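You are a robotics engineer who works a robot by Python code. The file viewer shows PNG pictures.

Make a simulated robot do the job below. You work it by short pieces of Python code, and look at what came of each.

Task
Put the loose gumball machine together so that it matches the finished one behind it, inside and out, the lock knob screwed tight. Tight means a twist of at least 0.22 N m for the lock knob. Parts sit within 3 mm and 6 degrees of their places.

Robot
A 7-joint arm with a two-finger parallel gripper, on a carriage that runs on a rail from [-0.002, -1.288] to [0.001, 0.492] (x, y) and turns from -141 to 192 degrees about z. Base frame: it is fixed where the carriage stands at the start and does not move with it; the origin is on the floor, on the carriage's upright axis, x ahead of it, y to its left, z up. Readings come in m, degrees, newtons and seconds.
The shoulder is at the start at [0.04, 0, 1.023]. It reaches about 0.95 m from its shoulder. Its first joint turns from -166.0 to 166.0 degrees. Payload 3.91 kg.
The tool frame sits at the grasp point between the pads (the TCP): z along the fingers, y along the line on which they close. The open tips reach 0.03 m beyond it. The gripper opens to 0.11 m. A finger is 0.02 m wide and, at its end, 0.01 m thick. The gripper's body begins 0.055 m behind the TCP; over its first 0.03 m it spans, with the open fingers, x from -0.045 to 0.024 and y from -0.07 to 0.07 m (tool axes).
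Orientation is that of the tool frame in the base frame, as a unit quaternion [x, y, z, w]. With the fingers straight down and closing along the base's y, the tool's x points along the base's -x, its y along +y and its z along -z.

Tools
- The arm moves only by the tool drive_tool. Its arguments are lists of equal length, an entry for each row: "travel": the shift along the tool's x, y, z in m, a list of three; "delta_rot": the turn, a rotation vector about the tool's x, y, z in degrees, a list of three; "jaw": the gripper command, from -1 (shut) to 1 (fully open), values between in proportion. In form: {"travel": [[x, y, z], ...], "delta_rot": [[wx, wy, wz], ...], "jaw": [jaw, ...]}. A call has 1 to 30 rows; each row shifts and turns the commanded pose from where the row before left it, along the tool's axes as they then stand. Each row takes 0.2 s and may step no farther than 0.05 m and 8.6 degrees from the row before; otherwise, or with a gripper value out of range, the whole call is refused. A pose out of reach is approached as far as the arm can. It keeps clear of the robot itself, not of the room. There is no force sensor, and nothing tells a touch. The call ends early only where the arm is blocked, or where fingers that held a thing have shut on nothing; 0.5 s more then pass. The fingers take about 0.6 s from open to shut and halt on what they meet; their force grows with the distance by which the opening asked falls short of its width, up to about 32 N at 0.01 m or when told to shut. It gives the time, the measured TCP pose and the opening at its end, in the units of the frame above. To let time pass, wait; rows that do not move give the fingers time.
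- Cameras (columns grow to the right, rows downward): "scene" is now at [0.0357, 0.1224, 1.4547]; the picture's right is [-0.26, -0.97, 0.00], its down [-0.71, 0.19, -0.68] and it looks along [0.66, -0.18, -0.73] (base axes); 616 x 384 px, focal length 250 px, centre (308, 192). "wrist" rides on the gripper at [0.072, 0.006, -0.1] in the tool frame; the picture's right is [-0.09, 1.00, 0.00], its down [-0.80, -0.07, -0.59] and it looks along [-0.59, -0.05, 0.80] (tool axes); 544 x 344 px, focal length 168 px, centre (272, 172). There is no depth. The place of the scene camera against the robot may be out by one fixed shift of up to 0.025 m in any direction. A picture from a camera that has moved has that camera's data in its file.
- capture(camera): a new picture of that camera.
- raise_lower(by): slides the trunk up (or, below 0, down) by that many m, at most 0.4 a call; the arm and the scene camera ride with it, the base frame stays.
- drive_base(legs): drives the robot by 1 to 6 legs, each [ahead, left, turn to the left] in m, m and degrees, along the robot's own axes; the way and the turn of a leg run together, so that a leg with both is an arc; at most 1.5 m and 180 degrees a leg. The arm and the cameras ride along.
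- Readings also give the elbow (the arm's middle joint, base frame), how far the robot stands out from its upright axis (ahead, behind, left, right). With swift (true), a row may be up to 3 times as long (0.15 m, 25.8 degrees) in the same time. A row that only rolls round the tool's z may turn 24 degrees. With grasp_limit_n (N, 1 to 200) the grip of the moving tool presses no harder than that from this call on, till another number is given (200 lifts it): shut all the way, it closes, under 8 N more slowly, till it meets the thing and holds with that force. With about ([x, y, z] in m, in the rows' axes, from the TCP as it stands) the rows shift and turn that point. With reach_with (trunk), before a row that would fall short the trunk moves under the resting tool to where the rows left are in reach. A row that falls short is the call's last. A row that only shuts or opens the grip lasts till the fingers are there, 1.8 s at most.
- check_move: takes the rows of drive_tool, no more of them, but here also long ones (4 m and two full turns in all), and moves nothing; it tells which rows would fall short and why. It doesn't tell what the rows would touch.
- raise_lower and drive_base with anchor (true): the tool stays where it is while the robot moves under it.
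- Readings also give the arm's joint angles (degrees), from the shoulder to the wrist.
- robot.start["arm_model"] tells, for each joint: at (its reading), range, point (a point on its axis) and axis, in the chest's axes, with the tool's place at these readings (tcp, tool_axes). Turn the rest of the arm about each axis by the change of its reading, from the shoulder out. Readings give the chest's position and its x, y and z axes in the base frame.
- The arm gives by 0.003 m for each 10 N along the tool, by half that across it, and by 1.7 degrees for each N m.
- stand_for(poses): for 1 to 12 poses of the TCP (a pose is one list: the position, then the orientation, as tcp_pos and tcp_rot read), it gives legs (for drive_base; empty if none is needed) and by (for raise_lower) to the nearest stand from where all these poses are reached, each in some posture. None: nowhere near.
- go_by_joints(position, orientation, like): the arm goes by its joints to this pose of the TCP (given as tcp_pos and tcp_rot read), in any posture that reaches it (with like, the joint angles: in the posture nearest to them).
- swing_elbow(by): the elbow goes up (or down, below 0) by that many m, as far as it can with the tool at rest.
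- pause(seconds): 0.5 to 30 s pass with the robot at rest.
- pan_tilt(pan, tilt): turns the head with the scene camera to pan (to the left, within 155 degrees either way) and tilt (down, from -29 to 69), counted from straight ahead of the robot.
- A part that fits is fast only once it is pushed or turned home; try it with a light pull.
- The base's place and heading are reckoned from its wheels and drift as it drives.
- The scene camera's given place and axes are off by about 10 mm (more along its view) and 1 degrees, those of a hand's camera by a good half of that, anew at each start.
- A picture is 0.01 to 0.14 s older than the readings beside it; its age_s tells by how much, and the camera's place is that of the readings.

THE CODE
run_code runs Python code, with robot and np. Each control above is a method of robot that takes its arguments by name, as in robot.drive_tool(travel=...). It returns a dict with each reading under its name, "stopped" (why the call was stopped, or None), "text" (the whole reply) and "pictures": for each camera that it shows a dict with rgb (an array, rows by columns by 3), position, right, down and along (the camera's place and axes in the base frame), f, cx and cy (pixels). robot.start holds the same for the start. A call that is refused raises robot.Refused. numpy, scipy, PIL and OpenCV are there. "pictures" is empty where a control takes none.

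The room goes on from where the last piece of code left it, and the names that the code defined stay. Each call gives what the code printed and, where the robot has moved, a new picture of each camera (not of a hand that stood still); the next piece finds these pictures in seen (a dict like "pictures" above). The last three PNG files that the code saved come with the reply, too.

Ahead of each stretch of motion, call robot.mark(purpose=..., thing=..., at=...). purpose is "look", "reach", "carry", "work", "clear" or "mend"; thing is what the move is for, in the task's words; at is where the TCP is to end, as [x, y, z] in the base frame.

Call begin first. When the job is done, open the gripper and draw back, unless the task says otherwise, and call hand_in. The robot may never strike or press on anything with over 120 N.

Request:
begin()

```text
The code runs in /workdir/runs/start0.
t: 0.0
tcp_pos: [0.2758, -0.3535, 1.1614]
tcp_rot: [-0.001, 1.0, 0.0, 0.0]
finger_gap: 0.1101
joint angles: [65.8, 4.2, 10.2, 97.0, -0.7, 78.9, -55.5]
elbow: [0.0739, -0.0588, 1.3981]
trunk travel left (down, up): [-0.468, 0.122]
robot x, y, heading: [0.0008, -0.0001, 0.1]
stands out: [0.331, 0.209, 0.702, 1.498]
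chest position: [0.0001, 0.0004, 1.0231]
chest axes: [[1.0, 0.0, 0.0], [0.0, 1.0, 0.0], [0.0, 0.0, 1.0]]
head pan, tilt: [-15.0, 47.1]
at 0 s; pictures: scene, wrist
```

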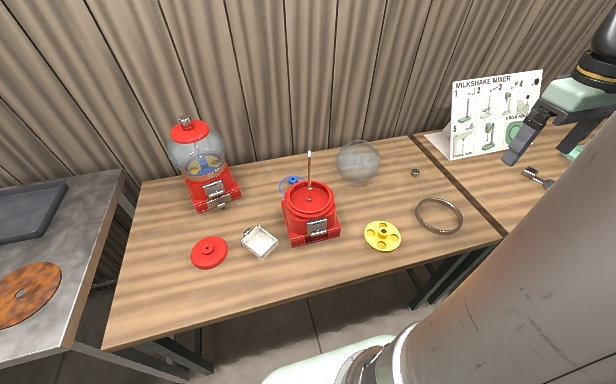

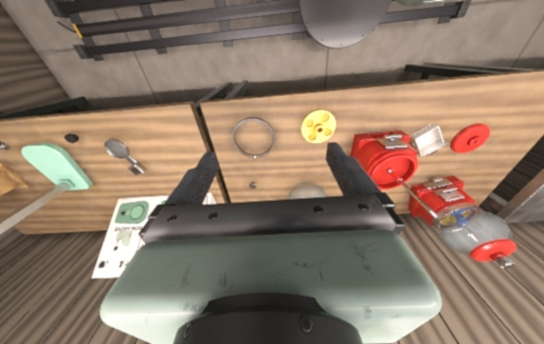

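```python
from PIL import Image
import pickle, os
print(os.getcwd())
s=robot.start
for k,v in s.items():
    if k!='pictures': print(k, v)
for c,p in s['pictures'].items():
    print(c, {k:v for k,v in p.items() if k!='rgb'})
def up(p, box, sc, name):
    im=Image.fromarray(p['rgb'] if isinstance(p,dict) else p).crop(box)
    im=im.resize((int(im.width*sc),int(im.height*sc)),Image.BICUBIC); im.save(name)
up(s['pictures']['scene'],(150,100,330,280),6,'a.png')
up(s['pictures']['scene'],(270,120,480,270),6,'b.png')
up(s['pictures']['wrist'],(220,90,530,280),4,'c.png')
```

```text
/workdir/runs/start0
stopped None
text t: 0.0
tcp_pos: [0.2758, -0.3535, 1.1614]
tcp_rot: [-0.001, 1.0, 0.0, 0.0]
finger_gap: 0.1101
joint angles: [65.8, 4.2, 10.2, 97.0, -0.7, 78.9, -55.5]
elbow: [0.0739, -0.0588, 1.3981]
trunk travel left (down, up): [-0.468, 0.122]
robot x, y, heading: [0.0008, -0.0001, 0.1]
stands out: [0.331, 0.209, 0.702, 1.498]
chest position: [0.0001, 0.0004, 1.0231]
chest axes: [[1.0, 0.0, 0.0], [0.0, 1.0, 0.0], [0.0, 0.0, 1.0]]
head pan, tilt: [-15.0, 47.1]
t 0.0
tcp_pos [0.2758, -0.3535, 1.1614]
tcp_rot [-0.001, 1.0, 0.0, 0.0]
finger_gap 0.1101
joint angles [65.8, 4.2, 10.2, 97.0, -0.7, 78.9, -55.5]
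elbow [0.0739, -0.0588, 1.3981]
trunk travel left (down, up) [-0.468, 0.122]
robot x, y, heading [0.0008, -0.0001, 0.1]
stands out [0.331, 0.209, 0.702, 1.498]
chest position [0.0001, 0.0004, 1.0231]
chest axes [[1.0, 0.0, 0.0], [0.0, 1.0, 0.0], [0.0, 0.0, 1.0]]
head pan, tilt [-15.0, 47.1]
arm_model {'at': [65.79, 4.18, 10.19, 97.03, -0.75, 78.85, -55.48], 'range': [[-164.0, 164.0], [-84.0, 118.0], [-147.0, 147.0], [2.0, 147.0], [-164.0, 164.0], [-115.0, 115.0], [-172.0, 172.0]], 'point': [[0.04, 0.0, -0.16], [0.04, 0.0, 0.0], [0.0434, -0.0076, 0.1137], [0.0727, -0.0563, 0.3763], [0.1404, -0.1558, 0.3911], [0.2765, -0.3537, 0.3438], [0.2765, -0.3537, 0.2738]], 'axis': [[0.0, 0.0, -1.0], [0.9121, 0.4101, 0.0], [0.0299, -0.0664, 0.9973], [0.8253, 0.5645, 0.0129], [0.5559, -0.8085, -0.1932], [0.824, 0.5666, 0.0], [0.0001, -0.0001, -1.0]], 'slides': [False, False, False, False, False, False, False], 'tcp': [0.2765, -0.3537, 0.1388], 'tool_axes': [[-1.0, 0.0001, -0.0001], [0.0001, 1.0, -0.0001], [0.0001, -0.0001, -1.0]]}
scene {'position': array([0.0357, 0.1224, 1.4547]), 'right': array([-0.2583, -0.9661,  0.    ]), 'down': array([-0.708 ,  0.1893, -0.6804]), 'along': array([ 0.6573, -0.1758, -0.7329]), 'f': 250.5, 'cx': 308.0, 'cy': 192.0, 'age_s': 0.043}
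wrist {'position': array([ 0.2041, -0.3475,  1.2613]), 'right': array([ 8.740e-02,  9.962e-01, -1.000e-04]), 'down': array([ 0.8013, -0.0703,  0.5942]), 'along': array([ 0.5919, -0.0519, -0.8043]), 'f': 167.7, 'cx': 272.0, 'cy': 172.0, 'age_s': 0.033}
at 0 s; pictures: a.png, b.png, c.png
```

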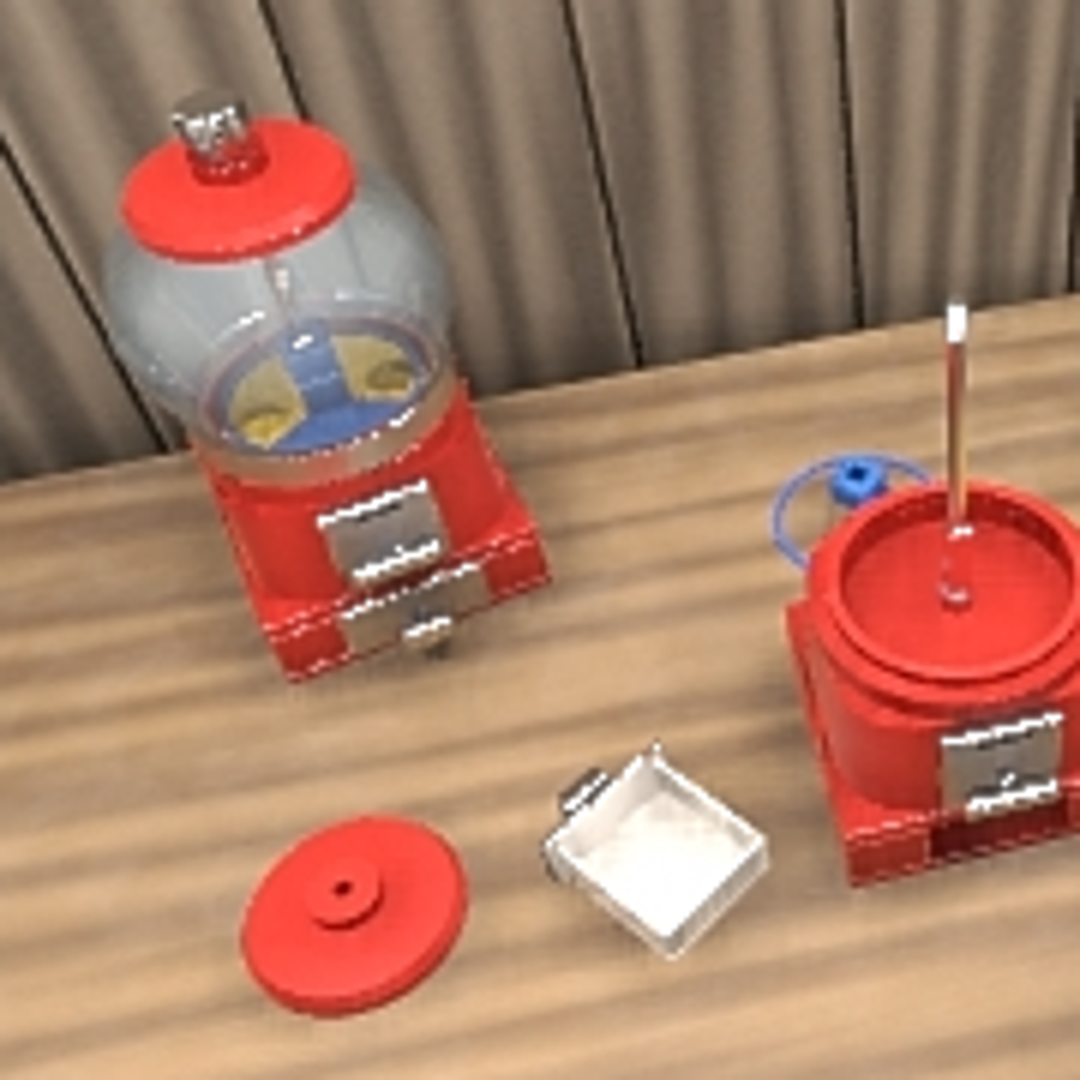

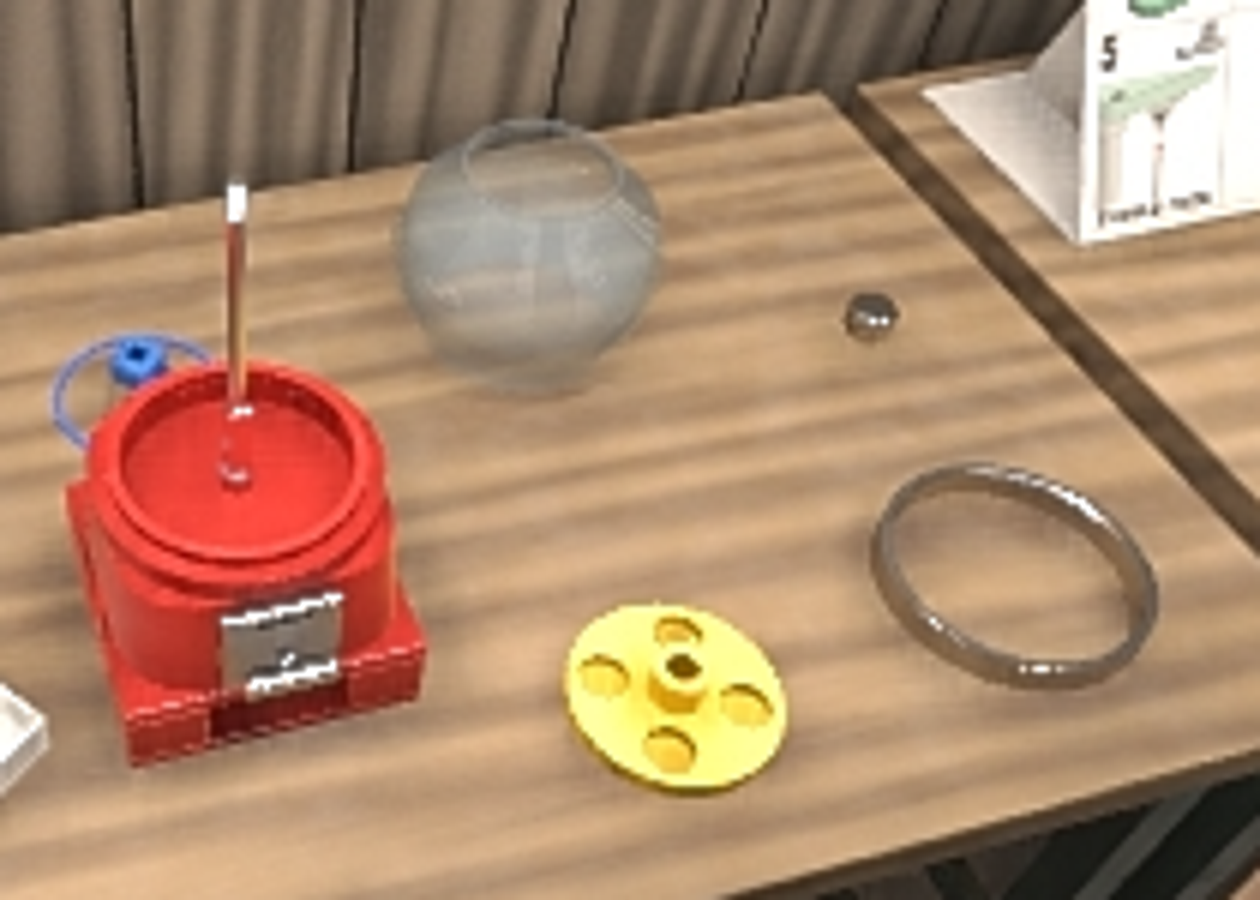

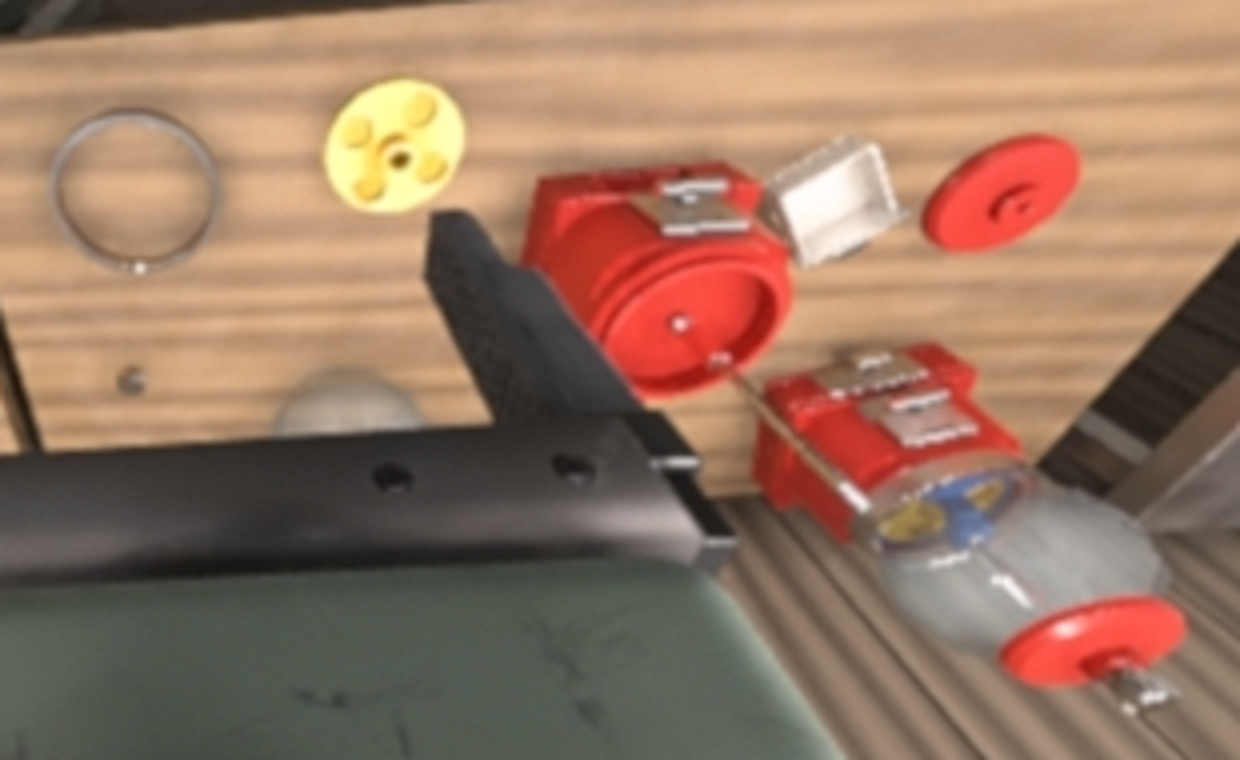

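```python
import cv2
from scipy.spatial.transform import Rotation as Rot
from scipy.optimize import least_squares
def ray(p,u,v):
    d=p['along']+p['right']*(u-p['cx'])/p['f']+p['down']*(v-p['cy'])/p['f']
    return np.array(p['position']), d/np.linalg.norm(d)
def proj(p,X):
    X=np.atleast_2d(X)-p['position']
    z=X@p['along']
    return np.stack([p['cx']+p['f']*(X@p['right'])/z, p['cy']+p['f']*(X@p['down'])/z],-1)
def tri(obs):
    A=np.zeros((3,3));b=np.zeros(3)
    for p,u,v in obs:
        o,d=ray(p,u,v);M=np.eye(3)-np.outer(d,d);A+=M;b+=M@o
    X=np.linalg.solve(A,b)
    return X,[np.round(proj(p,X)[0]-[u,v],1) for p,u,v in obs]
def onz(p,u,v,z):
    o,d=ray(p,u,v);return o+d*(z-o[2])/d[2]
np.set_printoptions(precision=4,suppress=True,linewidth=160)
S0=s['pictures']['scene'];W0=s['pictures']['wrist']
pts={'wheel hub':((270+682/6,120+666/6),(220+400/4,90+158/4)),
'rod top':((270+237/6,120+186/6),(220+862/4,90+505/4)),
'rod foot':((270+235/6,120+476/6),(220+680/4,90+323/4)),
'knob':((270+872/6,120+316/6),(220+132/4,90+380/4)),
'ring':((270+1015/6,120+575/6),(220+135/4,90+190/4)),
'lid hole':((150+343/6,100+887/6),(220+1022/4,90+207/4)),
'ref knob':((150+208/6,100+108/6),(220+1150/4,90+700/4)),
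'base FL bot':((270+133/6,120+765/6),(220+722/4,90+162/4)),
'base FR bot':((270+418/6,120+697/6),(220+540/4,90+178/4)),
}
for k,(a,b) in pts.items(): print(k,*tri([(S0,*a),(W0,*b)]))
r=robot.capture(camera='scene');print(r['text'])
ims=[robot.capture(camera='scene')['pictures']['scene']['rgb'].astype(float) for i in range(6)]
print(np.std(ims,0).mean())
r=robot.capture(camera='wrist');print(r['text'])
```

```text
wheel hub [ 0.4072 -0.2241  0.7914] [array([-0.1, -0.2]), array([-0. , -0.2])]
rod top [ 0.538  -0.0176  1.0337] [array([0.6, 4.9]), array([1.6, 6.1])]
rod foot [ 0.5373 -0.0168  0.8528] [array([0.4, 1.5]), array([0.3, 1.6])]
knob [ 0.6002 -0.4505  0.8056] [array([0.5, 1.8]), array([0.2, 1.9])]
ring [ 0.4087 -0.4197  0.8034] [array([-0.3, -0.4]), array([-0.1, -0.5])]
lid hole [0.5257 0.3301 0.734 ] [array([0.1, 0.4]), array([0.1, 0.4])]
ref knob [0.7967 0.3124 1.0325] [array([0.7, 4.4]), array([2.1, 5. ])]
base FL bot [0.4626 0.0624 0.7258] [array([-0. , -0.2]), array([ 0. , -0.2])]
base FR bot [ 0.4525 -0.0973  0.7468] [array([-0.2, -0.5]), array([-0. , -0.5])]
taken
0.6887181781353595
taken
at 0 s; pictures: none, as the robot has not moved
```

```python
def cap(cam,n=6):
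    ps=[robot.capture(camera=cam)['pictures'][cam] for i in range(n)]
    p=dict(ps[-1]);p['rgb']=np.clip(np.mean([q['rgb'].astype(float) for q in ps],0)+.5,0,255).astype(np.uint8)
    return p
S0=cap('scene');W0=cap('wrist')
up(S0,(0,0,616,384),2.5,'a.png');up(W0,(0,0,544,344),3,'b.png')
```

```text
at 0 s; pictures: a.png, b.png
```

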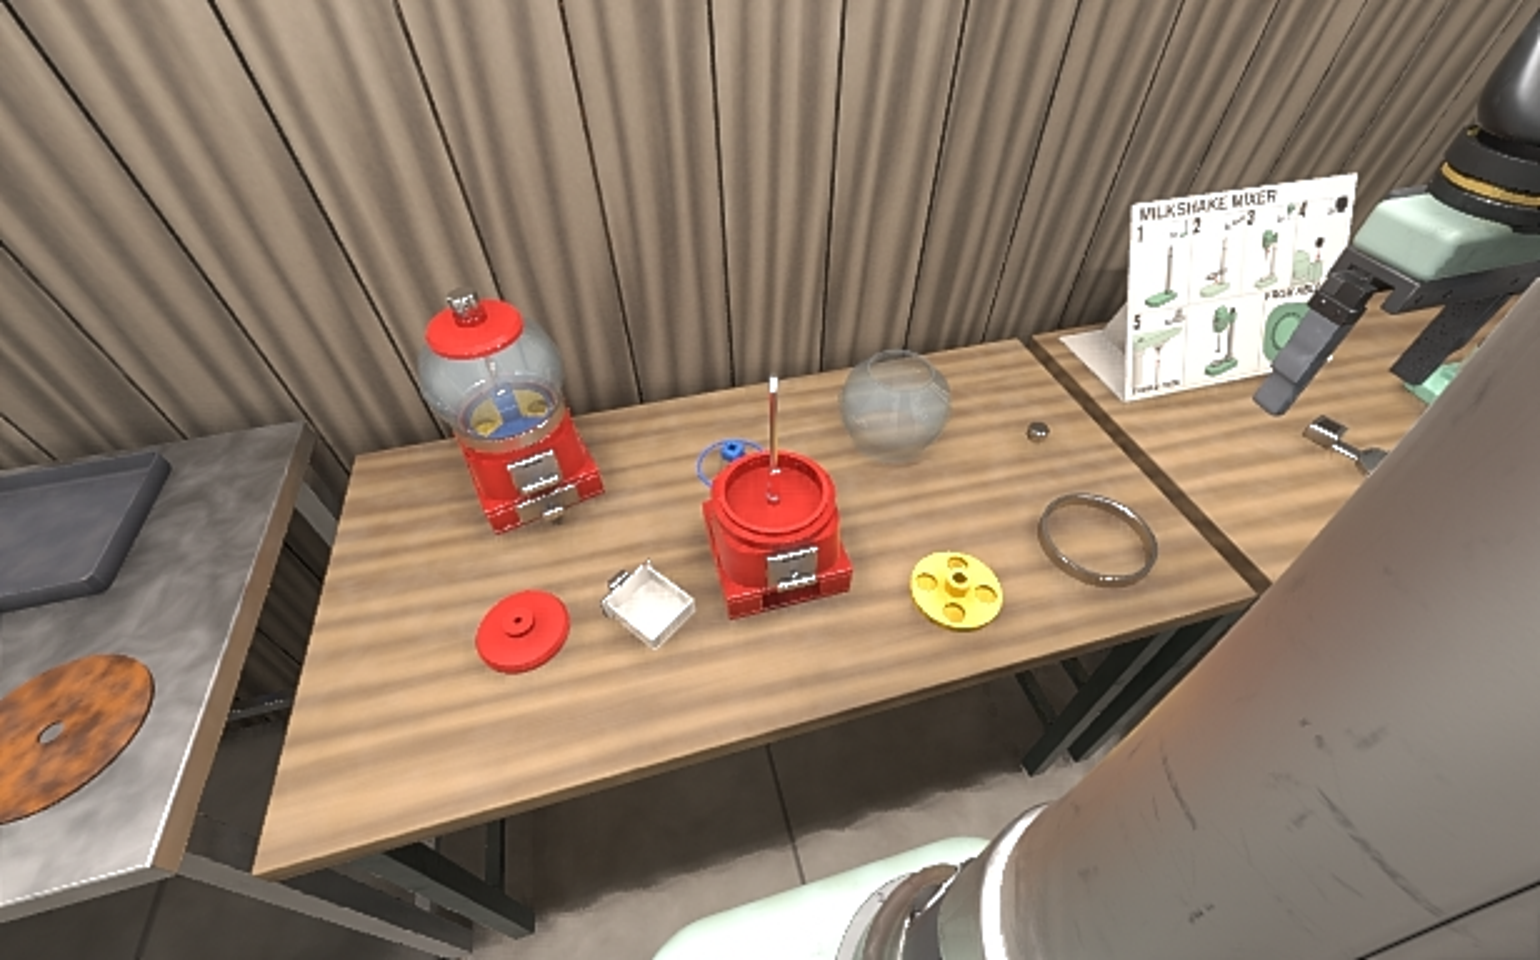

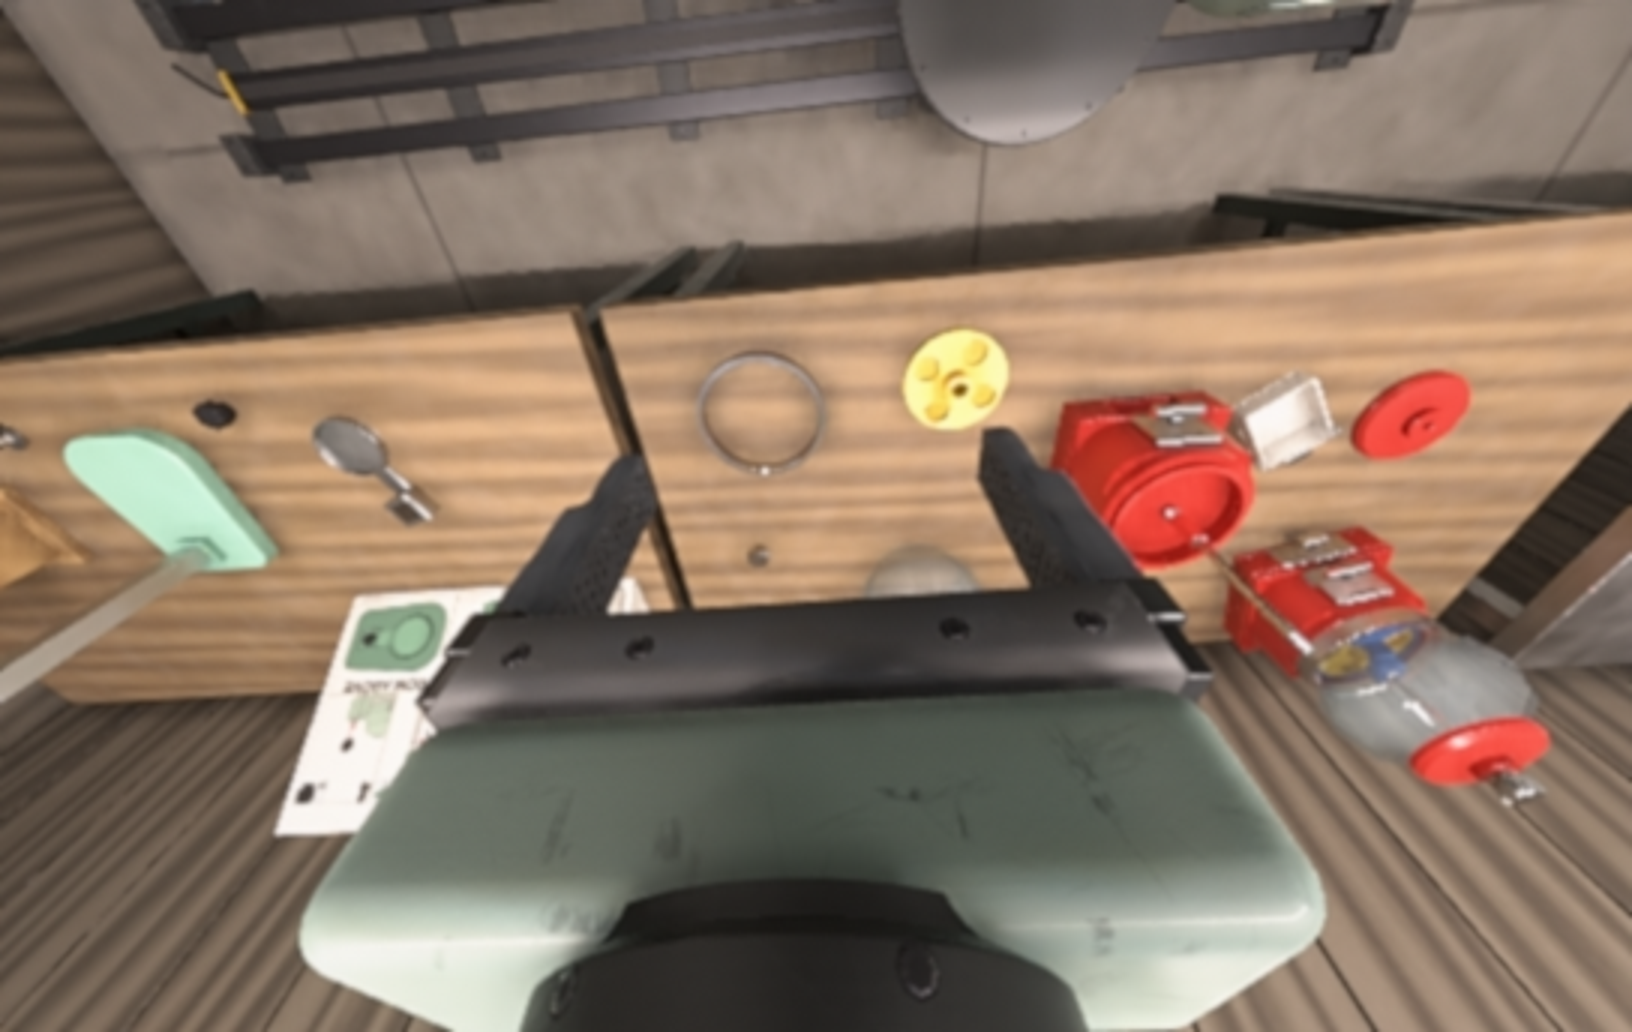

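```python
from scipy import ndimage as ndi
def samp(img,xy):
    # xy in continuous px coords (pixel centre = i+0.5)
    xy=np.asarray(xy,float)
    return np.stack([ndi.map_coordinates(img[...,c].astype(float),[xy[...,1]-.5,xy[...,0]-.5],order=1,mode='nearest') for c in range(3)],-1)
def trace(p,a,b,n=40,w=4,mode='edge',sign=0):
    a=np.array(a,float);b=np.array(b,float);d=(b-a)/np.linalg.norm(b-a);nn=np.array([-d[1],d[0]])
    out=[];ts=np.arange(-w,w+.01,.1)
    for t in np.linspace(0,1,n):
        c=a+(b-a)*t
        pr=np.mean([samp(p['rgb'],c+d*k+ts[:,None]*nn) for k in (-2,-1,0,1,2)],0)
        pr=ndi.gaussian_filter1d(pr,6,axis=0)
        if mode=='edge':
            g=np.gradient(pr,axis=0)
            g=np.linalg.norm(g,axis=1) if sign==0 else sign*g.sum(1)
        else: g=-pr.sum(1)
        out.append(c+nn*ts[np.argmax(g)])
    return np.array(out)
def sag(P):
    c=P.mean(0);u,sv,vt=np.linalg.svd(P-c);t=(P-c)@vt[0];e=(P-c)@vt[1]
    if vt[1][1]<0:e=-e
    return np.round(e,1)
L={}
L['s_front']=trace(S0,(262/2.5,872/2.5),(1245/2.5,595/2.5),30,5,sign=-1);print(sag(L['s_front']))
L['s_seam1']=trace(S0,(12/2.5,95/2.5),(300/2.5,410/2.5),20,4,'dark');print(sag(L['s_seam1']))
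L['s_seam2']=trace(S0,(217/2.5,8/2.5),(440/2.5,430/2.5),20,4,'dark');print(sag(L['s_seam2']))
L['w_front']=trace(W0,(612/3,307/3),(1620/3,213/3),30,4,sign=1);print(sag(L['w_front']))
L['w_front2']=trace(W0,(10/3,363/3),(565/3,311/3),20,4,sign=1);print(sag(L['w_front2']))
print(sag(np.vstack([L['w_front2'],L['w_front']])))
L['w_rail']=trace(W0,(320/3,165/3),(900/3,98/3),20,3,sign=1);print(sag(L['w_rail']))
```

```text
[ 0.  -0.1 -0.1  0.   0.1  0.  -0.  -0.   0.1 -0.   0.  -0.1  0.1  0.  -0.  -0.   0.  -0.  -0.1 -0.  -0.   0.  -0.   0.1  0.   0.2 -0.1 -0.  -0.  -0.1]
[-1.7  0.   0.5  0.9  1.4  1.9  2.3  2.8  3.2 -4.3 -3.8 -3.4 -2.9 -1.4  0.4 -1.5 -1.1  0.8  2.3  3.7]
[-0.  -0.  -0.1 -0.1 -0.   0.   0.   0.1  0.1  0.2  0.  -0.   0.1 -0.1 -0.1 -0.1 -0.  -0.1  0.   0.1]
[ 0.1  0.1  0.1 -0.  -0.2  0.1 -0.2 -0.1 -0.2  0.   0.1  0.1  0.1  0.2  0.3  0.3  0.3  0.3  0.2 -2.6  0.1 -0.  -0.1 -0.   0.1  0.1  0.2  0.1  0.3  0.2]
[ 0.4  0.7 -1.4 -1.3  0.2  0.3  0.2  0.2  0.1  0.2  0.5  0.2  0.3  0.2  0.1 -0.  -0.2 -0.3 -0.4 -0. ]
[-0.1  0.2 -1.8 -1.7 -0.1  0.   0.   0.1 -0.   0.2  0.6  0.3  0.4  0.4  0.4  0.3  0.2  0.2  0.2  0.5  0.3  0.3  0.2  0.1 -0.1  0.2 -0.1 -0.  -0.1  0.1  0.2
  0.2  0.1  0.2  0.3  0.3  0.3  0.3  0.2 -2.6 -0.  -0.1 -0.2 -0.2 -0.1 -0.1  0.  -0.1  0.1 -0. ]
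[ 0.   0.   0.1 -0.  -0.2  0.4 -0.2 -0.3 -0.3 -0.1 -0.   0.1  0.4  0.2  0.1 -0.   0.  -0.1 -0.  -0.1]
at 0 s; pictures: none, as the robot has not moved
```

```python
from PIL import ImageDraw
def show(p,box,sc,name,pts=None,curves=None,grid=10,gamma=1.0):
    rgb=p['rgb']
    if gamma!=1: rgb=(255*(rgb/255.)**gamma).astype(np.uint8)
    im=Image.fromarray(rgb).crop(box)
    im=im.resize((int(im.width*sc),int(im.height*sc)),Image.BICUBIC);d=ImageDraw.Draw(im)
    T=lambda q:((q[0]-box[0])*sc,(q[1]-box[1])*sc)
    if grid:
        for u in range(-(-box[0]//grid)*grid,box[2],grid):
            x=(u-box[0])*sc;d.line([(x,0),(x,8)],fill=(0,255,255));d.text((x+2,8),str(u),fill=(0,255,255))
        for v in range(-(-box[1]//grid)*grid,box[3],grid):
            y=(v-box[1])*sc;d.line([(0,y),(8,y)],fill=(0,255,255));d.text((10,y-4),str(v),fill=(0,255,255))
    if pts is not None:
        for q in pts:
            x,y=T(q);d.ellipse([x-2,y-2,x+2,y+2],fill=(0,255,0))
    if curves is not None:
        cols=[(0,255,0),(0,255,255),(255,0,255),(255,255,255),(0,0,255),(255,128,0)]
        for i,c in enumerate(curves): d.line([T(q) for q in c],fill=cols[i%6],width=1)
    im.save(name)
Rt=Rot.from_quat(s['tcp_rot']).as_matrix();pt=np.array(s['tcp_pos'])
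tips=np.array([[x,y,0.03] for x in(-.01,.01) for y in (-.065,-.055,.055,.065)])
show(W0,(130,120,420,260),5,'a.png',pts=proj(W0,tips@Rt.T+pt),gamma=.6)
show(S0,(480,60,616,200),7,'b.png',pts=proj(S0,tips@Rt.T+pt),gamma=.7)
# seams
seams=[((217,8),(440,430)),((400,8),(495,280)),((562,8),(638,390)),((703,8),(733,380)),((843,8),(822,360)),((967,8),(906,340)),((1078,8),(988,335)),((1183,8),(1036,300)),((5,100),(285,405))]
N=[]
for a,b in seams:
    P=trace(S0,np.array(a)/2.5,np.array(b)/2.5,20,3,'dark');print(np.abs(sag(P)).max())
    if np.abs(sag(P)).max()<.6:
        D=np.array([ray(S0,*q)[1] for q in P]);N.append(np.linalg.svd(D)[2][2])
print('vertical in nominal scene',np.linalg.svd(np.array(N))[2][2],np.linalg.svd(np.array(N))[1])
```

```text
0.2
0.2
0.2
0.4
0.2
0.2
0.2
3.2
3.5
vertical in nominal scene [-0.004  -0.0069 -1.    ] [2.4979 0.8719 0.0051]
at 0 s; pictures: a.png, b.png
```

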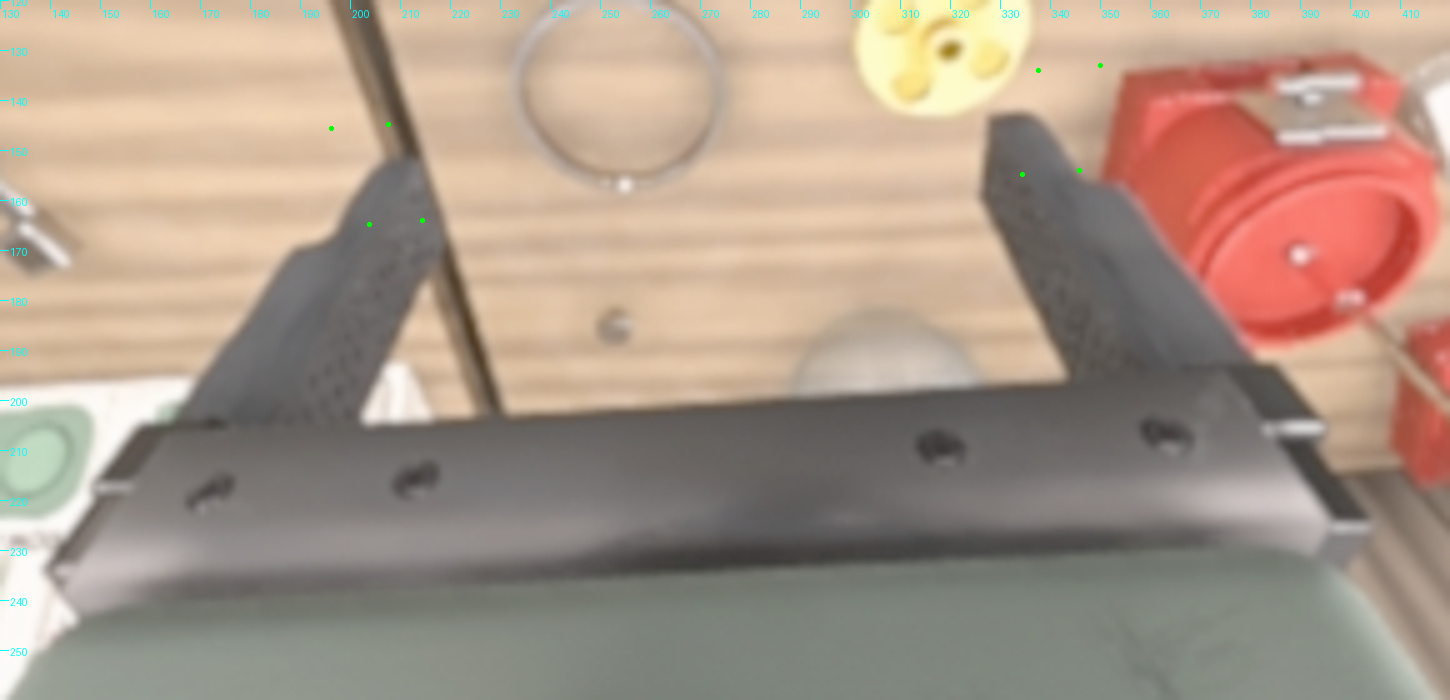

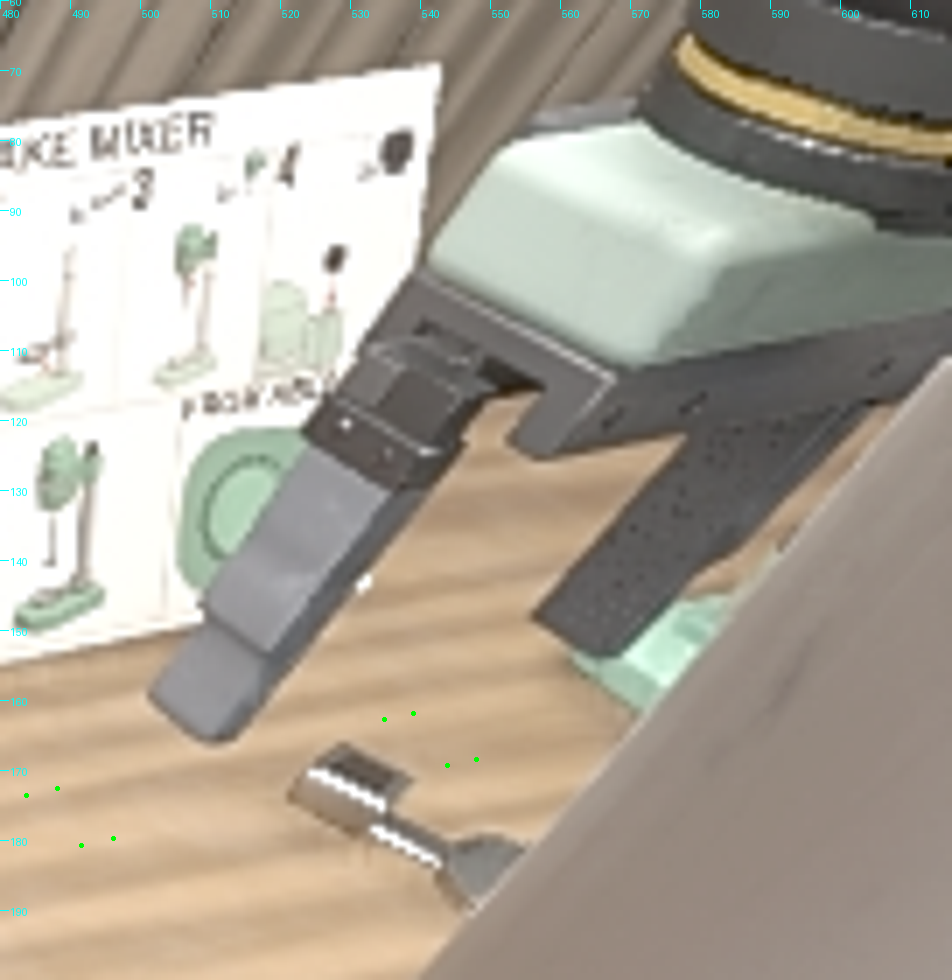

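```python
AM=s['arm_model'];Q0=np.array(AM['at']);AP=np.array(AM['point']);AA=np.array(AM['axis']);AA/=np.linalg.norm(AA,axis=1)[:,None]
RNG=np.array(AM['range']);TCP0=np.array(AM['tcp']);RT0=Rot.from_matrix(np.array(AM['tool_axes']).T).as_matrix()
def fk(q,chest=np.zeros(3),full=False):
    R=np.eye(3);t=np.zeros(3);P=[];A=[]
    Rs=Rot.from_rotvec(AA*np.radians(np.array(q)-Q0)[:,None]).as_matrix()
    for i in range(7):
        P.append(R@AP[i]+t+chest);A.append(R@AA[i])
        t=t+R@(AP[i]-Rs[i]@AP[i]);R=R@Rs[i]
    p=R@TCP0+t+chest
    return (p,R@RT0,np.array(P),np.array(A)) if full else (p,R@RT0)
def ik(p,R,q,chest,it=60):
    q=np.array(q,float)
    for k in range(it):
        pp,RR,P,A=fk(q,chest,True)
        e=np.r_[p-pp,0.3*Rot.from_matrix(R@RR.T).as_rotvec()]
        if np.linalg.norm(e)<1e-5:break
        J=np.vstack([np.cross(A,pp-P).T,0.3*A.T])
        dq=J.T@np.linalg.solve(J@J.T+1e-4*np.eye(6),e)
        dq=np.degrees(dq);dq*=min(1,10/np.abs(dq).max())
        q=np.clip(q+dq,RNG[:,0],RNG[:,1])
    return q,np.linalg.norm(e)
RD=np.diag([-1.,1,-1])
def Rz(a):return Rot.from_euler('z',a,degrees=True).as_matrix()
def Ry(a):return Rot.from_euler('y',a,degrees=True).as_matrix()
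def Rx(a):return Rot.from_euler('x',a,degrees=True).as_matrix()
def ori(yaw,tilt=0):
    # yaw: heading the wrist camera looks to; tilt>0: fingers point towards that heading (camera low)
    return Rz(yaw)@Ry(-tilt)@RD
print(ori(0,40)[:,2])
# rough layout using corrected scene camera
Sx=dict(S0);Sx['position']=S0['position']+np.array([0.0,0.02,-0.025])
for k,(u,v,h) in dict(wheel=(382.5,236,.008),ring=(439,215.5,.008),knob=(415.3,172.7,.01),lid=(209,252.5,.005),drawer=(260,242,.01),blue=(293,185,0),globe=(358,162,.07),baseFL=(292,247.5,0),baseFR=(339.7,236,0),refFL=(198.5,213.5,0),refFR=(241.5,196.5,0)).items():
    print(k,onz(Sx,u,v,0.745+h))
print(robot.check_move(travel=[[-0.35,-0.14,0.39]],delta_rot=[[0,0,0]],jaw=[1])['text'])
```

```text
[ 0.6428  0.     -0.766 ]
wheel [ 0.3978 -0.1989  0.753 ]
ring [ 0.4228 -0.4209  0.753 ]
knob [ 0.6318 -0.4567  0.755 ]
lid [0.4814 0.3331 0.75  ]
drawer [0.4749 0.179  0.755 ]
blue [0.6999 0.0242 0.745 ]
globe [ 0.6873 -0.2269  0.815 ]
baseFL [0.4363 0.0865 0.745 ]
baseFR [ 0.4375 -0.0703  0.745 ]
refFL [0.6496 0.3698 0.745 ]
refFR [0.691  0.2197 0.745 ]
would fall short: row 1 (row 1: the arm is stretched; short by 0.035 m and 0.0 degrees; no clear posture reaches the last pose from here; it does with the tool turned by [-21.0, -21.0, 0.0] degrees about the base axes; with reach_with the robot looks for a place from which the rows are in reach)
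at 0 s; pictures: scene, wrist
```

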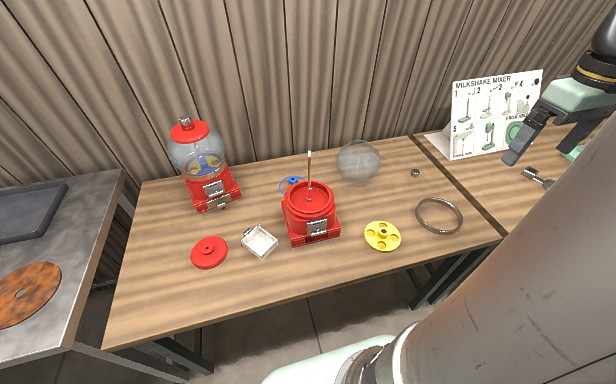

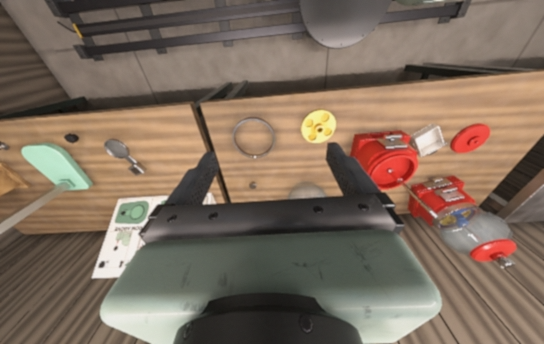

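```python
S0=cap('scene',16);W0=cap('wrist',16)
show(S0,(160,110,250,220),10,'a.png');show(S0,(270,135,390,255),10,'b.png');show(W0,(345,115,525,275),7,'c.png')
```

```text
at 0 s; pictures: a.png, b.png, c.png
```

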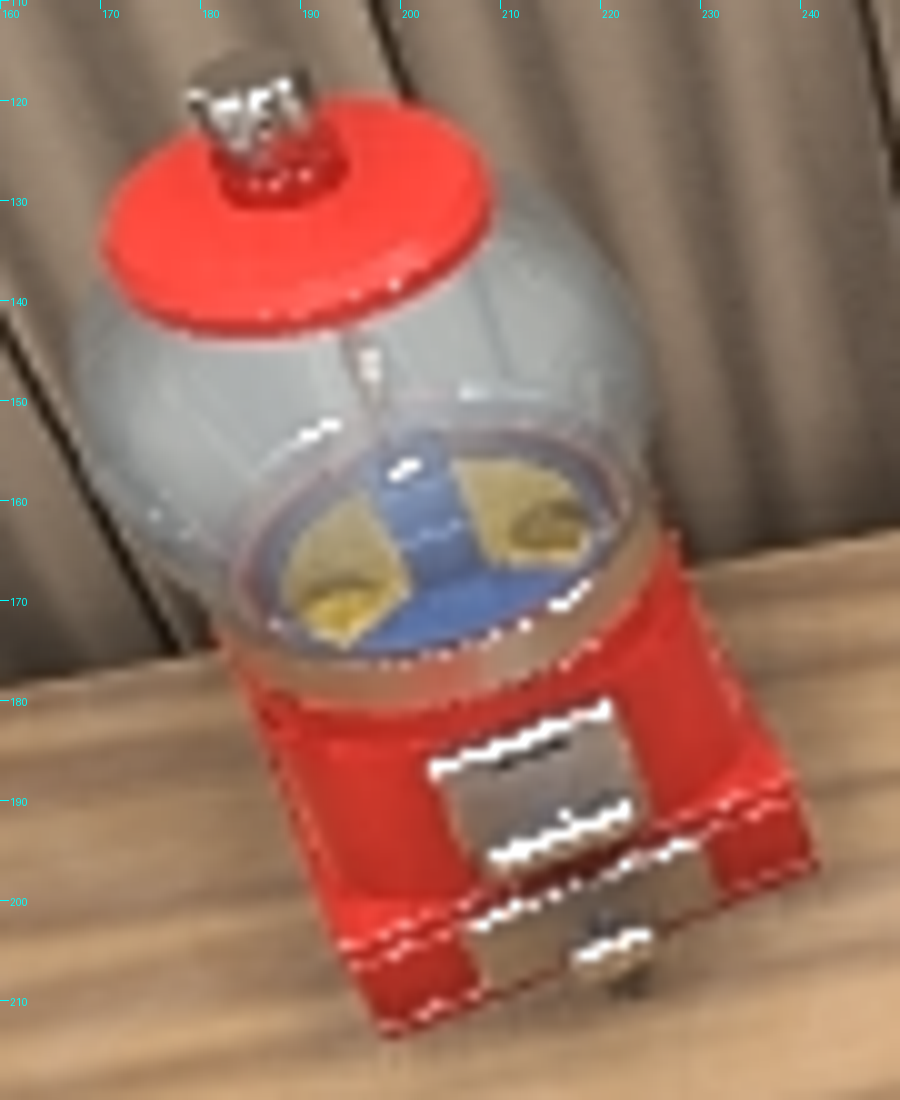

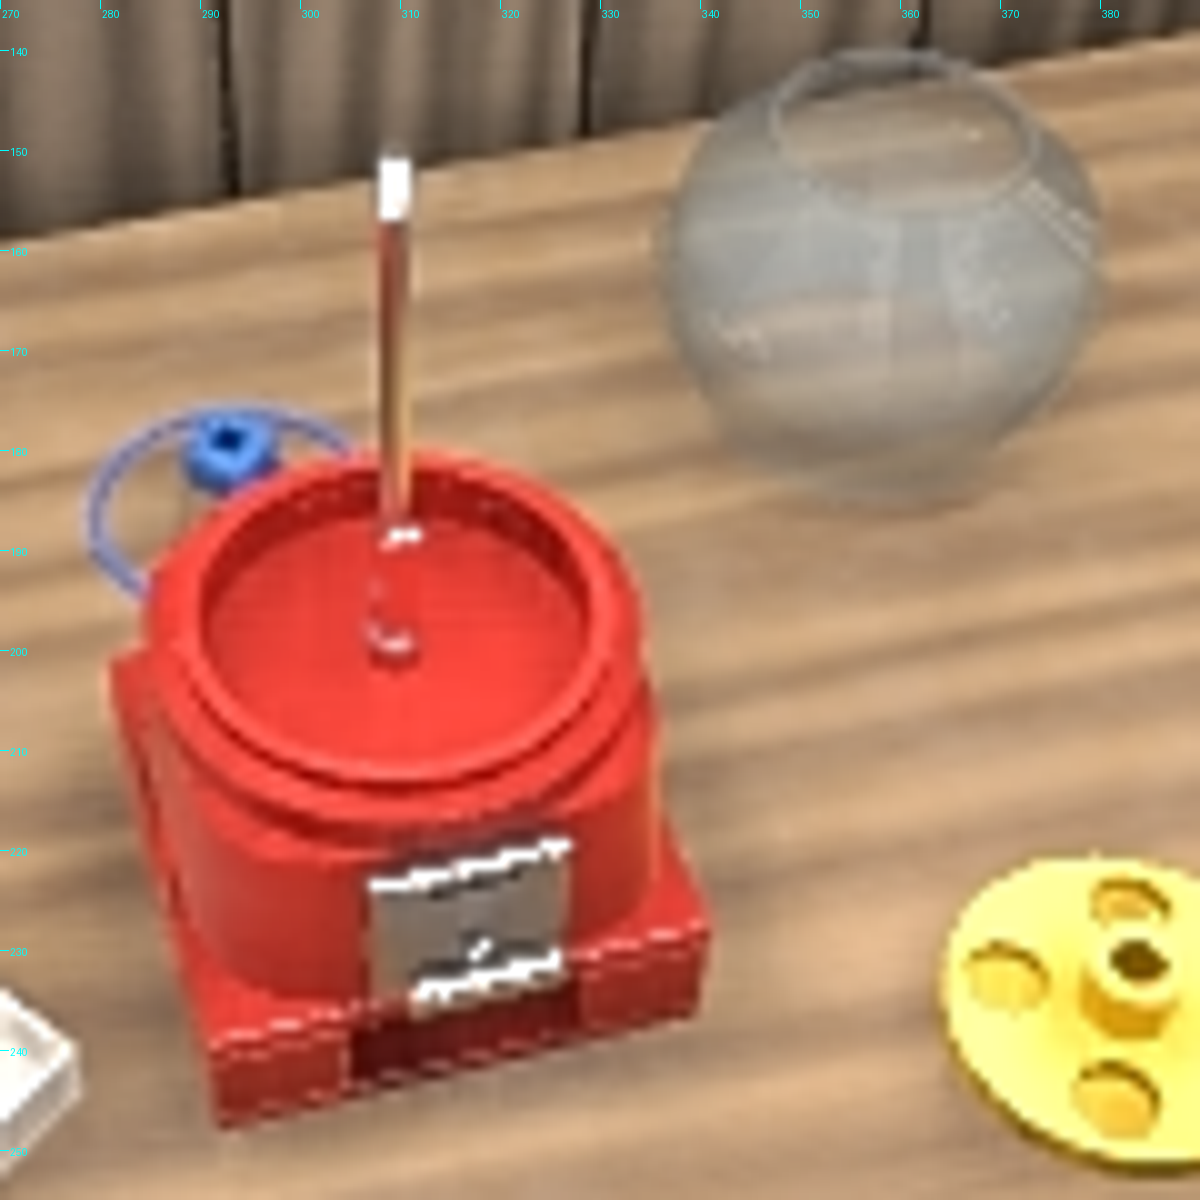

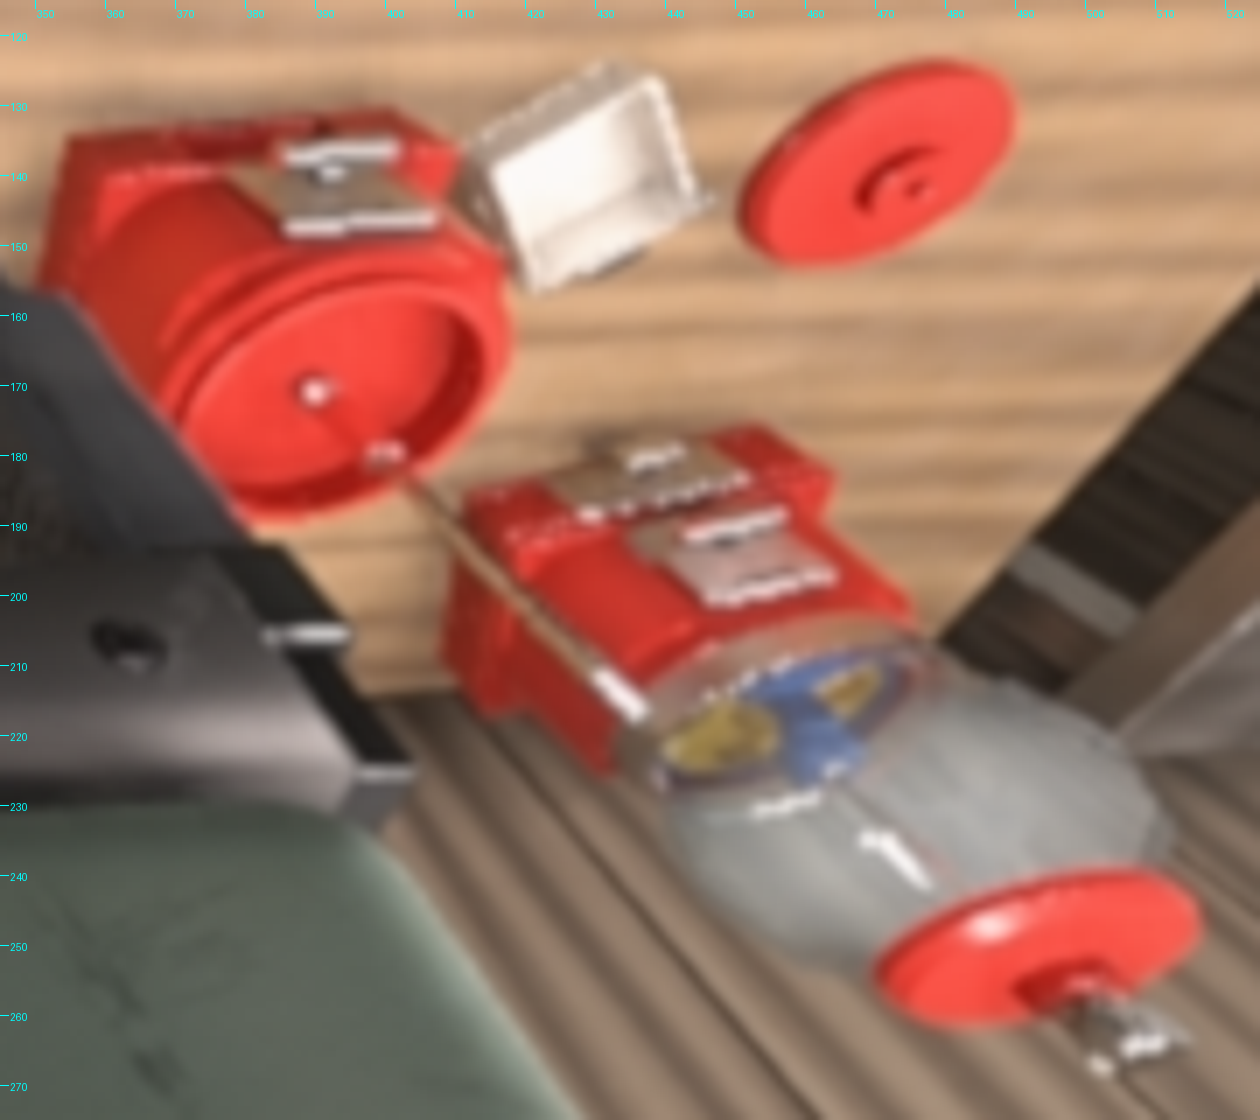

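```python
def camR(p): 
    return Rot.from_matrix(np.stack([p['right'],p['down'],p['along']],1)).as_matrix()
def corr(p,x):
    R=camR(p);q=dict(p);R2=R@Rot.from_rotvec(x[3:6]).as_matrix()
    q['position']=p['position']+R@x[:3];q['right'],q['down'],q['along']=R2.T
    q['f']=p['f']*(1+x[6]);return q
PP={'bFLb':((292.0,248.2),(400,130)),'bFRb':((339.5,236.5),(354.7,134.3)),'bFLt':((290.8,239.5),(410.3,136)),'bFRt':((341.2,227.6),(360,140.5)),
'cTL':((306.8,223.5),(407.3,146)),'cTR':((327,219.3),(385.3,147.7)),'rod':((309.5,150.5),(437,217.5)),'rodsq':((309.8,188.6),(399.8,179.5)),'rodft':((309.5,199.3),(390,170.8)),'wheel':((383.9,231.1),(320,129.7)),'lid':((207.2,247.8),(475.8,141.7)),
'rFLb':((198.7,214),(453.3,175.3)),'rFRb':((241.9,196.7),(412,185.5)),'rknob':((184.7,118),(508,265)),'tab':((501.6,237.2),(200,102.7)),'knob':((415.3,172.7),(253,185.2)),'ring':((439.2,215.8),(253.8,137.6))}
FW=[((.01,.055,.03),(327.3,143)),((-.01,.055,.03),(326.3,159)),((.01,-.055,.03),(213.5,151.5)),((-.01,-.055,.03),(219,168))]
FS=[((-.01,-.055,.03),(555.8,147.8)),((.01,-.055,.03),(565,154)),((-.01,.063,.03),(501,159)),((.01,.063,.03),(509,166))]
SEAM=[]
for a,b in seams[:7]: SEAM.append(trace(S0,np.array(a)/2.5,np.array(b)/2.5,8,3,'dark'))
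def res(x,pr=False):
    S=corr(S0,x[:7]);W=corr(W0,x[7:14]);r=[];X={}
    for k,(a,b) in PP.items():
        X[k],_=tri([(S,*a),(W,*b)]);r+=list((proj(S,X[k])[0]-a)/.5)+list((proj(W,X[k])[0]-b)/.5)
        if pr:print(k,X[k],_)
    for k in('bFLb','bFRb','rFLb','rFRb','tab'):r.append((X[k][2]-x[14])/.003)
    for cam,F in((W,FW),(S,FS)):
        for t,uv in F:
            t=np.array(t);t[2]+=x[15];t[0]*=1+x[16]
            e=proj(cam,Rt@t+pt)[0]-uv;r+=list(e/.7)
            if pr:print(e)
    for P in SEAM:
        D=np.array([ray(S,*q)[1] for q in P]);az=np.arctan2(D[:,1],D[:,0]);r+=list((az-az.mean())*250/.3)
    for cam,P in((S,L['s_front'][::4]),(W,L['w_front'][::4])):
        Y=np.array([onz(cam,*q,x[14]) for q in P]);r+=list((Y[:,0]-x[17]-x[18]*Y[:,1])/.001)
    r+=list(x[:3]/.02)+list(x[3:6]/.012)+[x[6]/.005]+list(x[7:10]/.005)+list(x[10:13]/.007)+[x[13]/.005,x[15]/.002,x[16]/.1]
    return np.array(r)
x0=np.zeros(19);x0[14]=.75;x0[17]=.25
sol=least_squares(res,x0,x_scale=.01);print(sol.x,sol.cost);res(sol.x,True)
print(np.sqrt(np.diag(np.linalg.inv(sol.jac.T@sol.jac))))
XS=sol.x[:7].copy();XW=sol.x[7:14].copy()
```

```text
[ 0.0039  0.0203  0.0451  0.0022 -0.001   0.0093  0.0002  0.0012 -0.0021 -0.0171  0.0122  0.0031 -0.0017  0.0005  0.7438  0.0015 -0.0781  0.2988 -0.0013] 28.352666964901456
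bFLb [0.4409 0.0622 0.7397] [array([0.1, 0.2]), array([0. , 0.2])]
bFRb [ 0.4396 -0.0883  0.7454] [array([-0.1, -0.2]), array([-0. , -0.2])]
bFLt [0.4405 0.0631 0.7892] [array([0. , 0.1]), array([0. , 0.1])]
bFRt [ 0.4405 -0.0899  0.7911] [array([-0.1, -0.2]), array([-0. , -0.2])]
cTL [0.4396 0.0151 0.8503] [array([0. , 0.1]), array([0. , 0.1])]
cTR [ 0.4409 -0.0431  0.8475] [array([-0., -0.]), array([-0., -0.])]
rod [ 0.5138 -0.0136  1.0371] [array([0., 0.]), array([0. , 0.1])]
rodsq [ 0.5124 -0.0137  0.9066] [array([0. , 0.1]), array([0. , 0.1])]
rodft [ 0.5152 -0.0134  0.8596] [array([-0. , -0.1]), array([-0. , -0.1])]
wheel [ 0.4017 -0.2133  0.777 ] [array([0.1, 0.2]), array([0. , 0.2])]
lid [0.4889 0.3    0.7715] [array([0.1, 0.3]), array([0. , 0.2])]
rFLb [0.6494 0.3358 0.7445] [array([0., 0.]), array([0., 0.])]
rFRb [0.6843 0.188  0.7502] [array([-0. , -0.1]), array([-0. , -0.1])]
rknob [0.7403 0.2815 1.0428] [array([0. , 0.2]), array([0.1, 0.2])]
tab [ 0.3014 -0.57    0.743 ] [array([0.6, 0.5]), array([0.4, 0.7])]
knob [ 0.6175 -0.4564  0.7627] [array([0. , 0.1]), array([0. , 0.1])]
ring [ 0.4191 -0.4241  0.7565] [array([0.1, 0.1]), array([0. , 0.1])]
[ 0.7342 -0.1833]
[-0.2541  0.5281]
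[-0.0729  0.2985]
[-0.4206 -0.5655]
[-0.45   -0.0864]
[ 0.0199 -0.0896]
[-0.0432  0.2929]
[0.5257 0.1365]
[0.0038 0.0024 0.0057 0.0033 0.0031 0.0032 0.0045 0.0009 0.0013 0.0019 0.0035 0.0044 0.0036 0.0042 0.0057 0.0019 0.0311 0.0021 0.0043]
at 0 s; pictures: none, as the robot has not moved
```

```python
show(S0,(235,218,285,266),20,'a.png',grid=5);show(W0,(402,117,456,163),20,'b.png',grid=5);show(S0,(400,160,470,240),12,'c.png',grid=5)
```

```text
at 0 s; pictures: a.png, b.png, c.png
```

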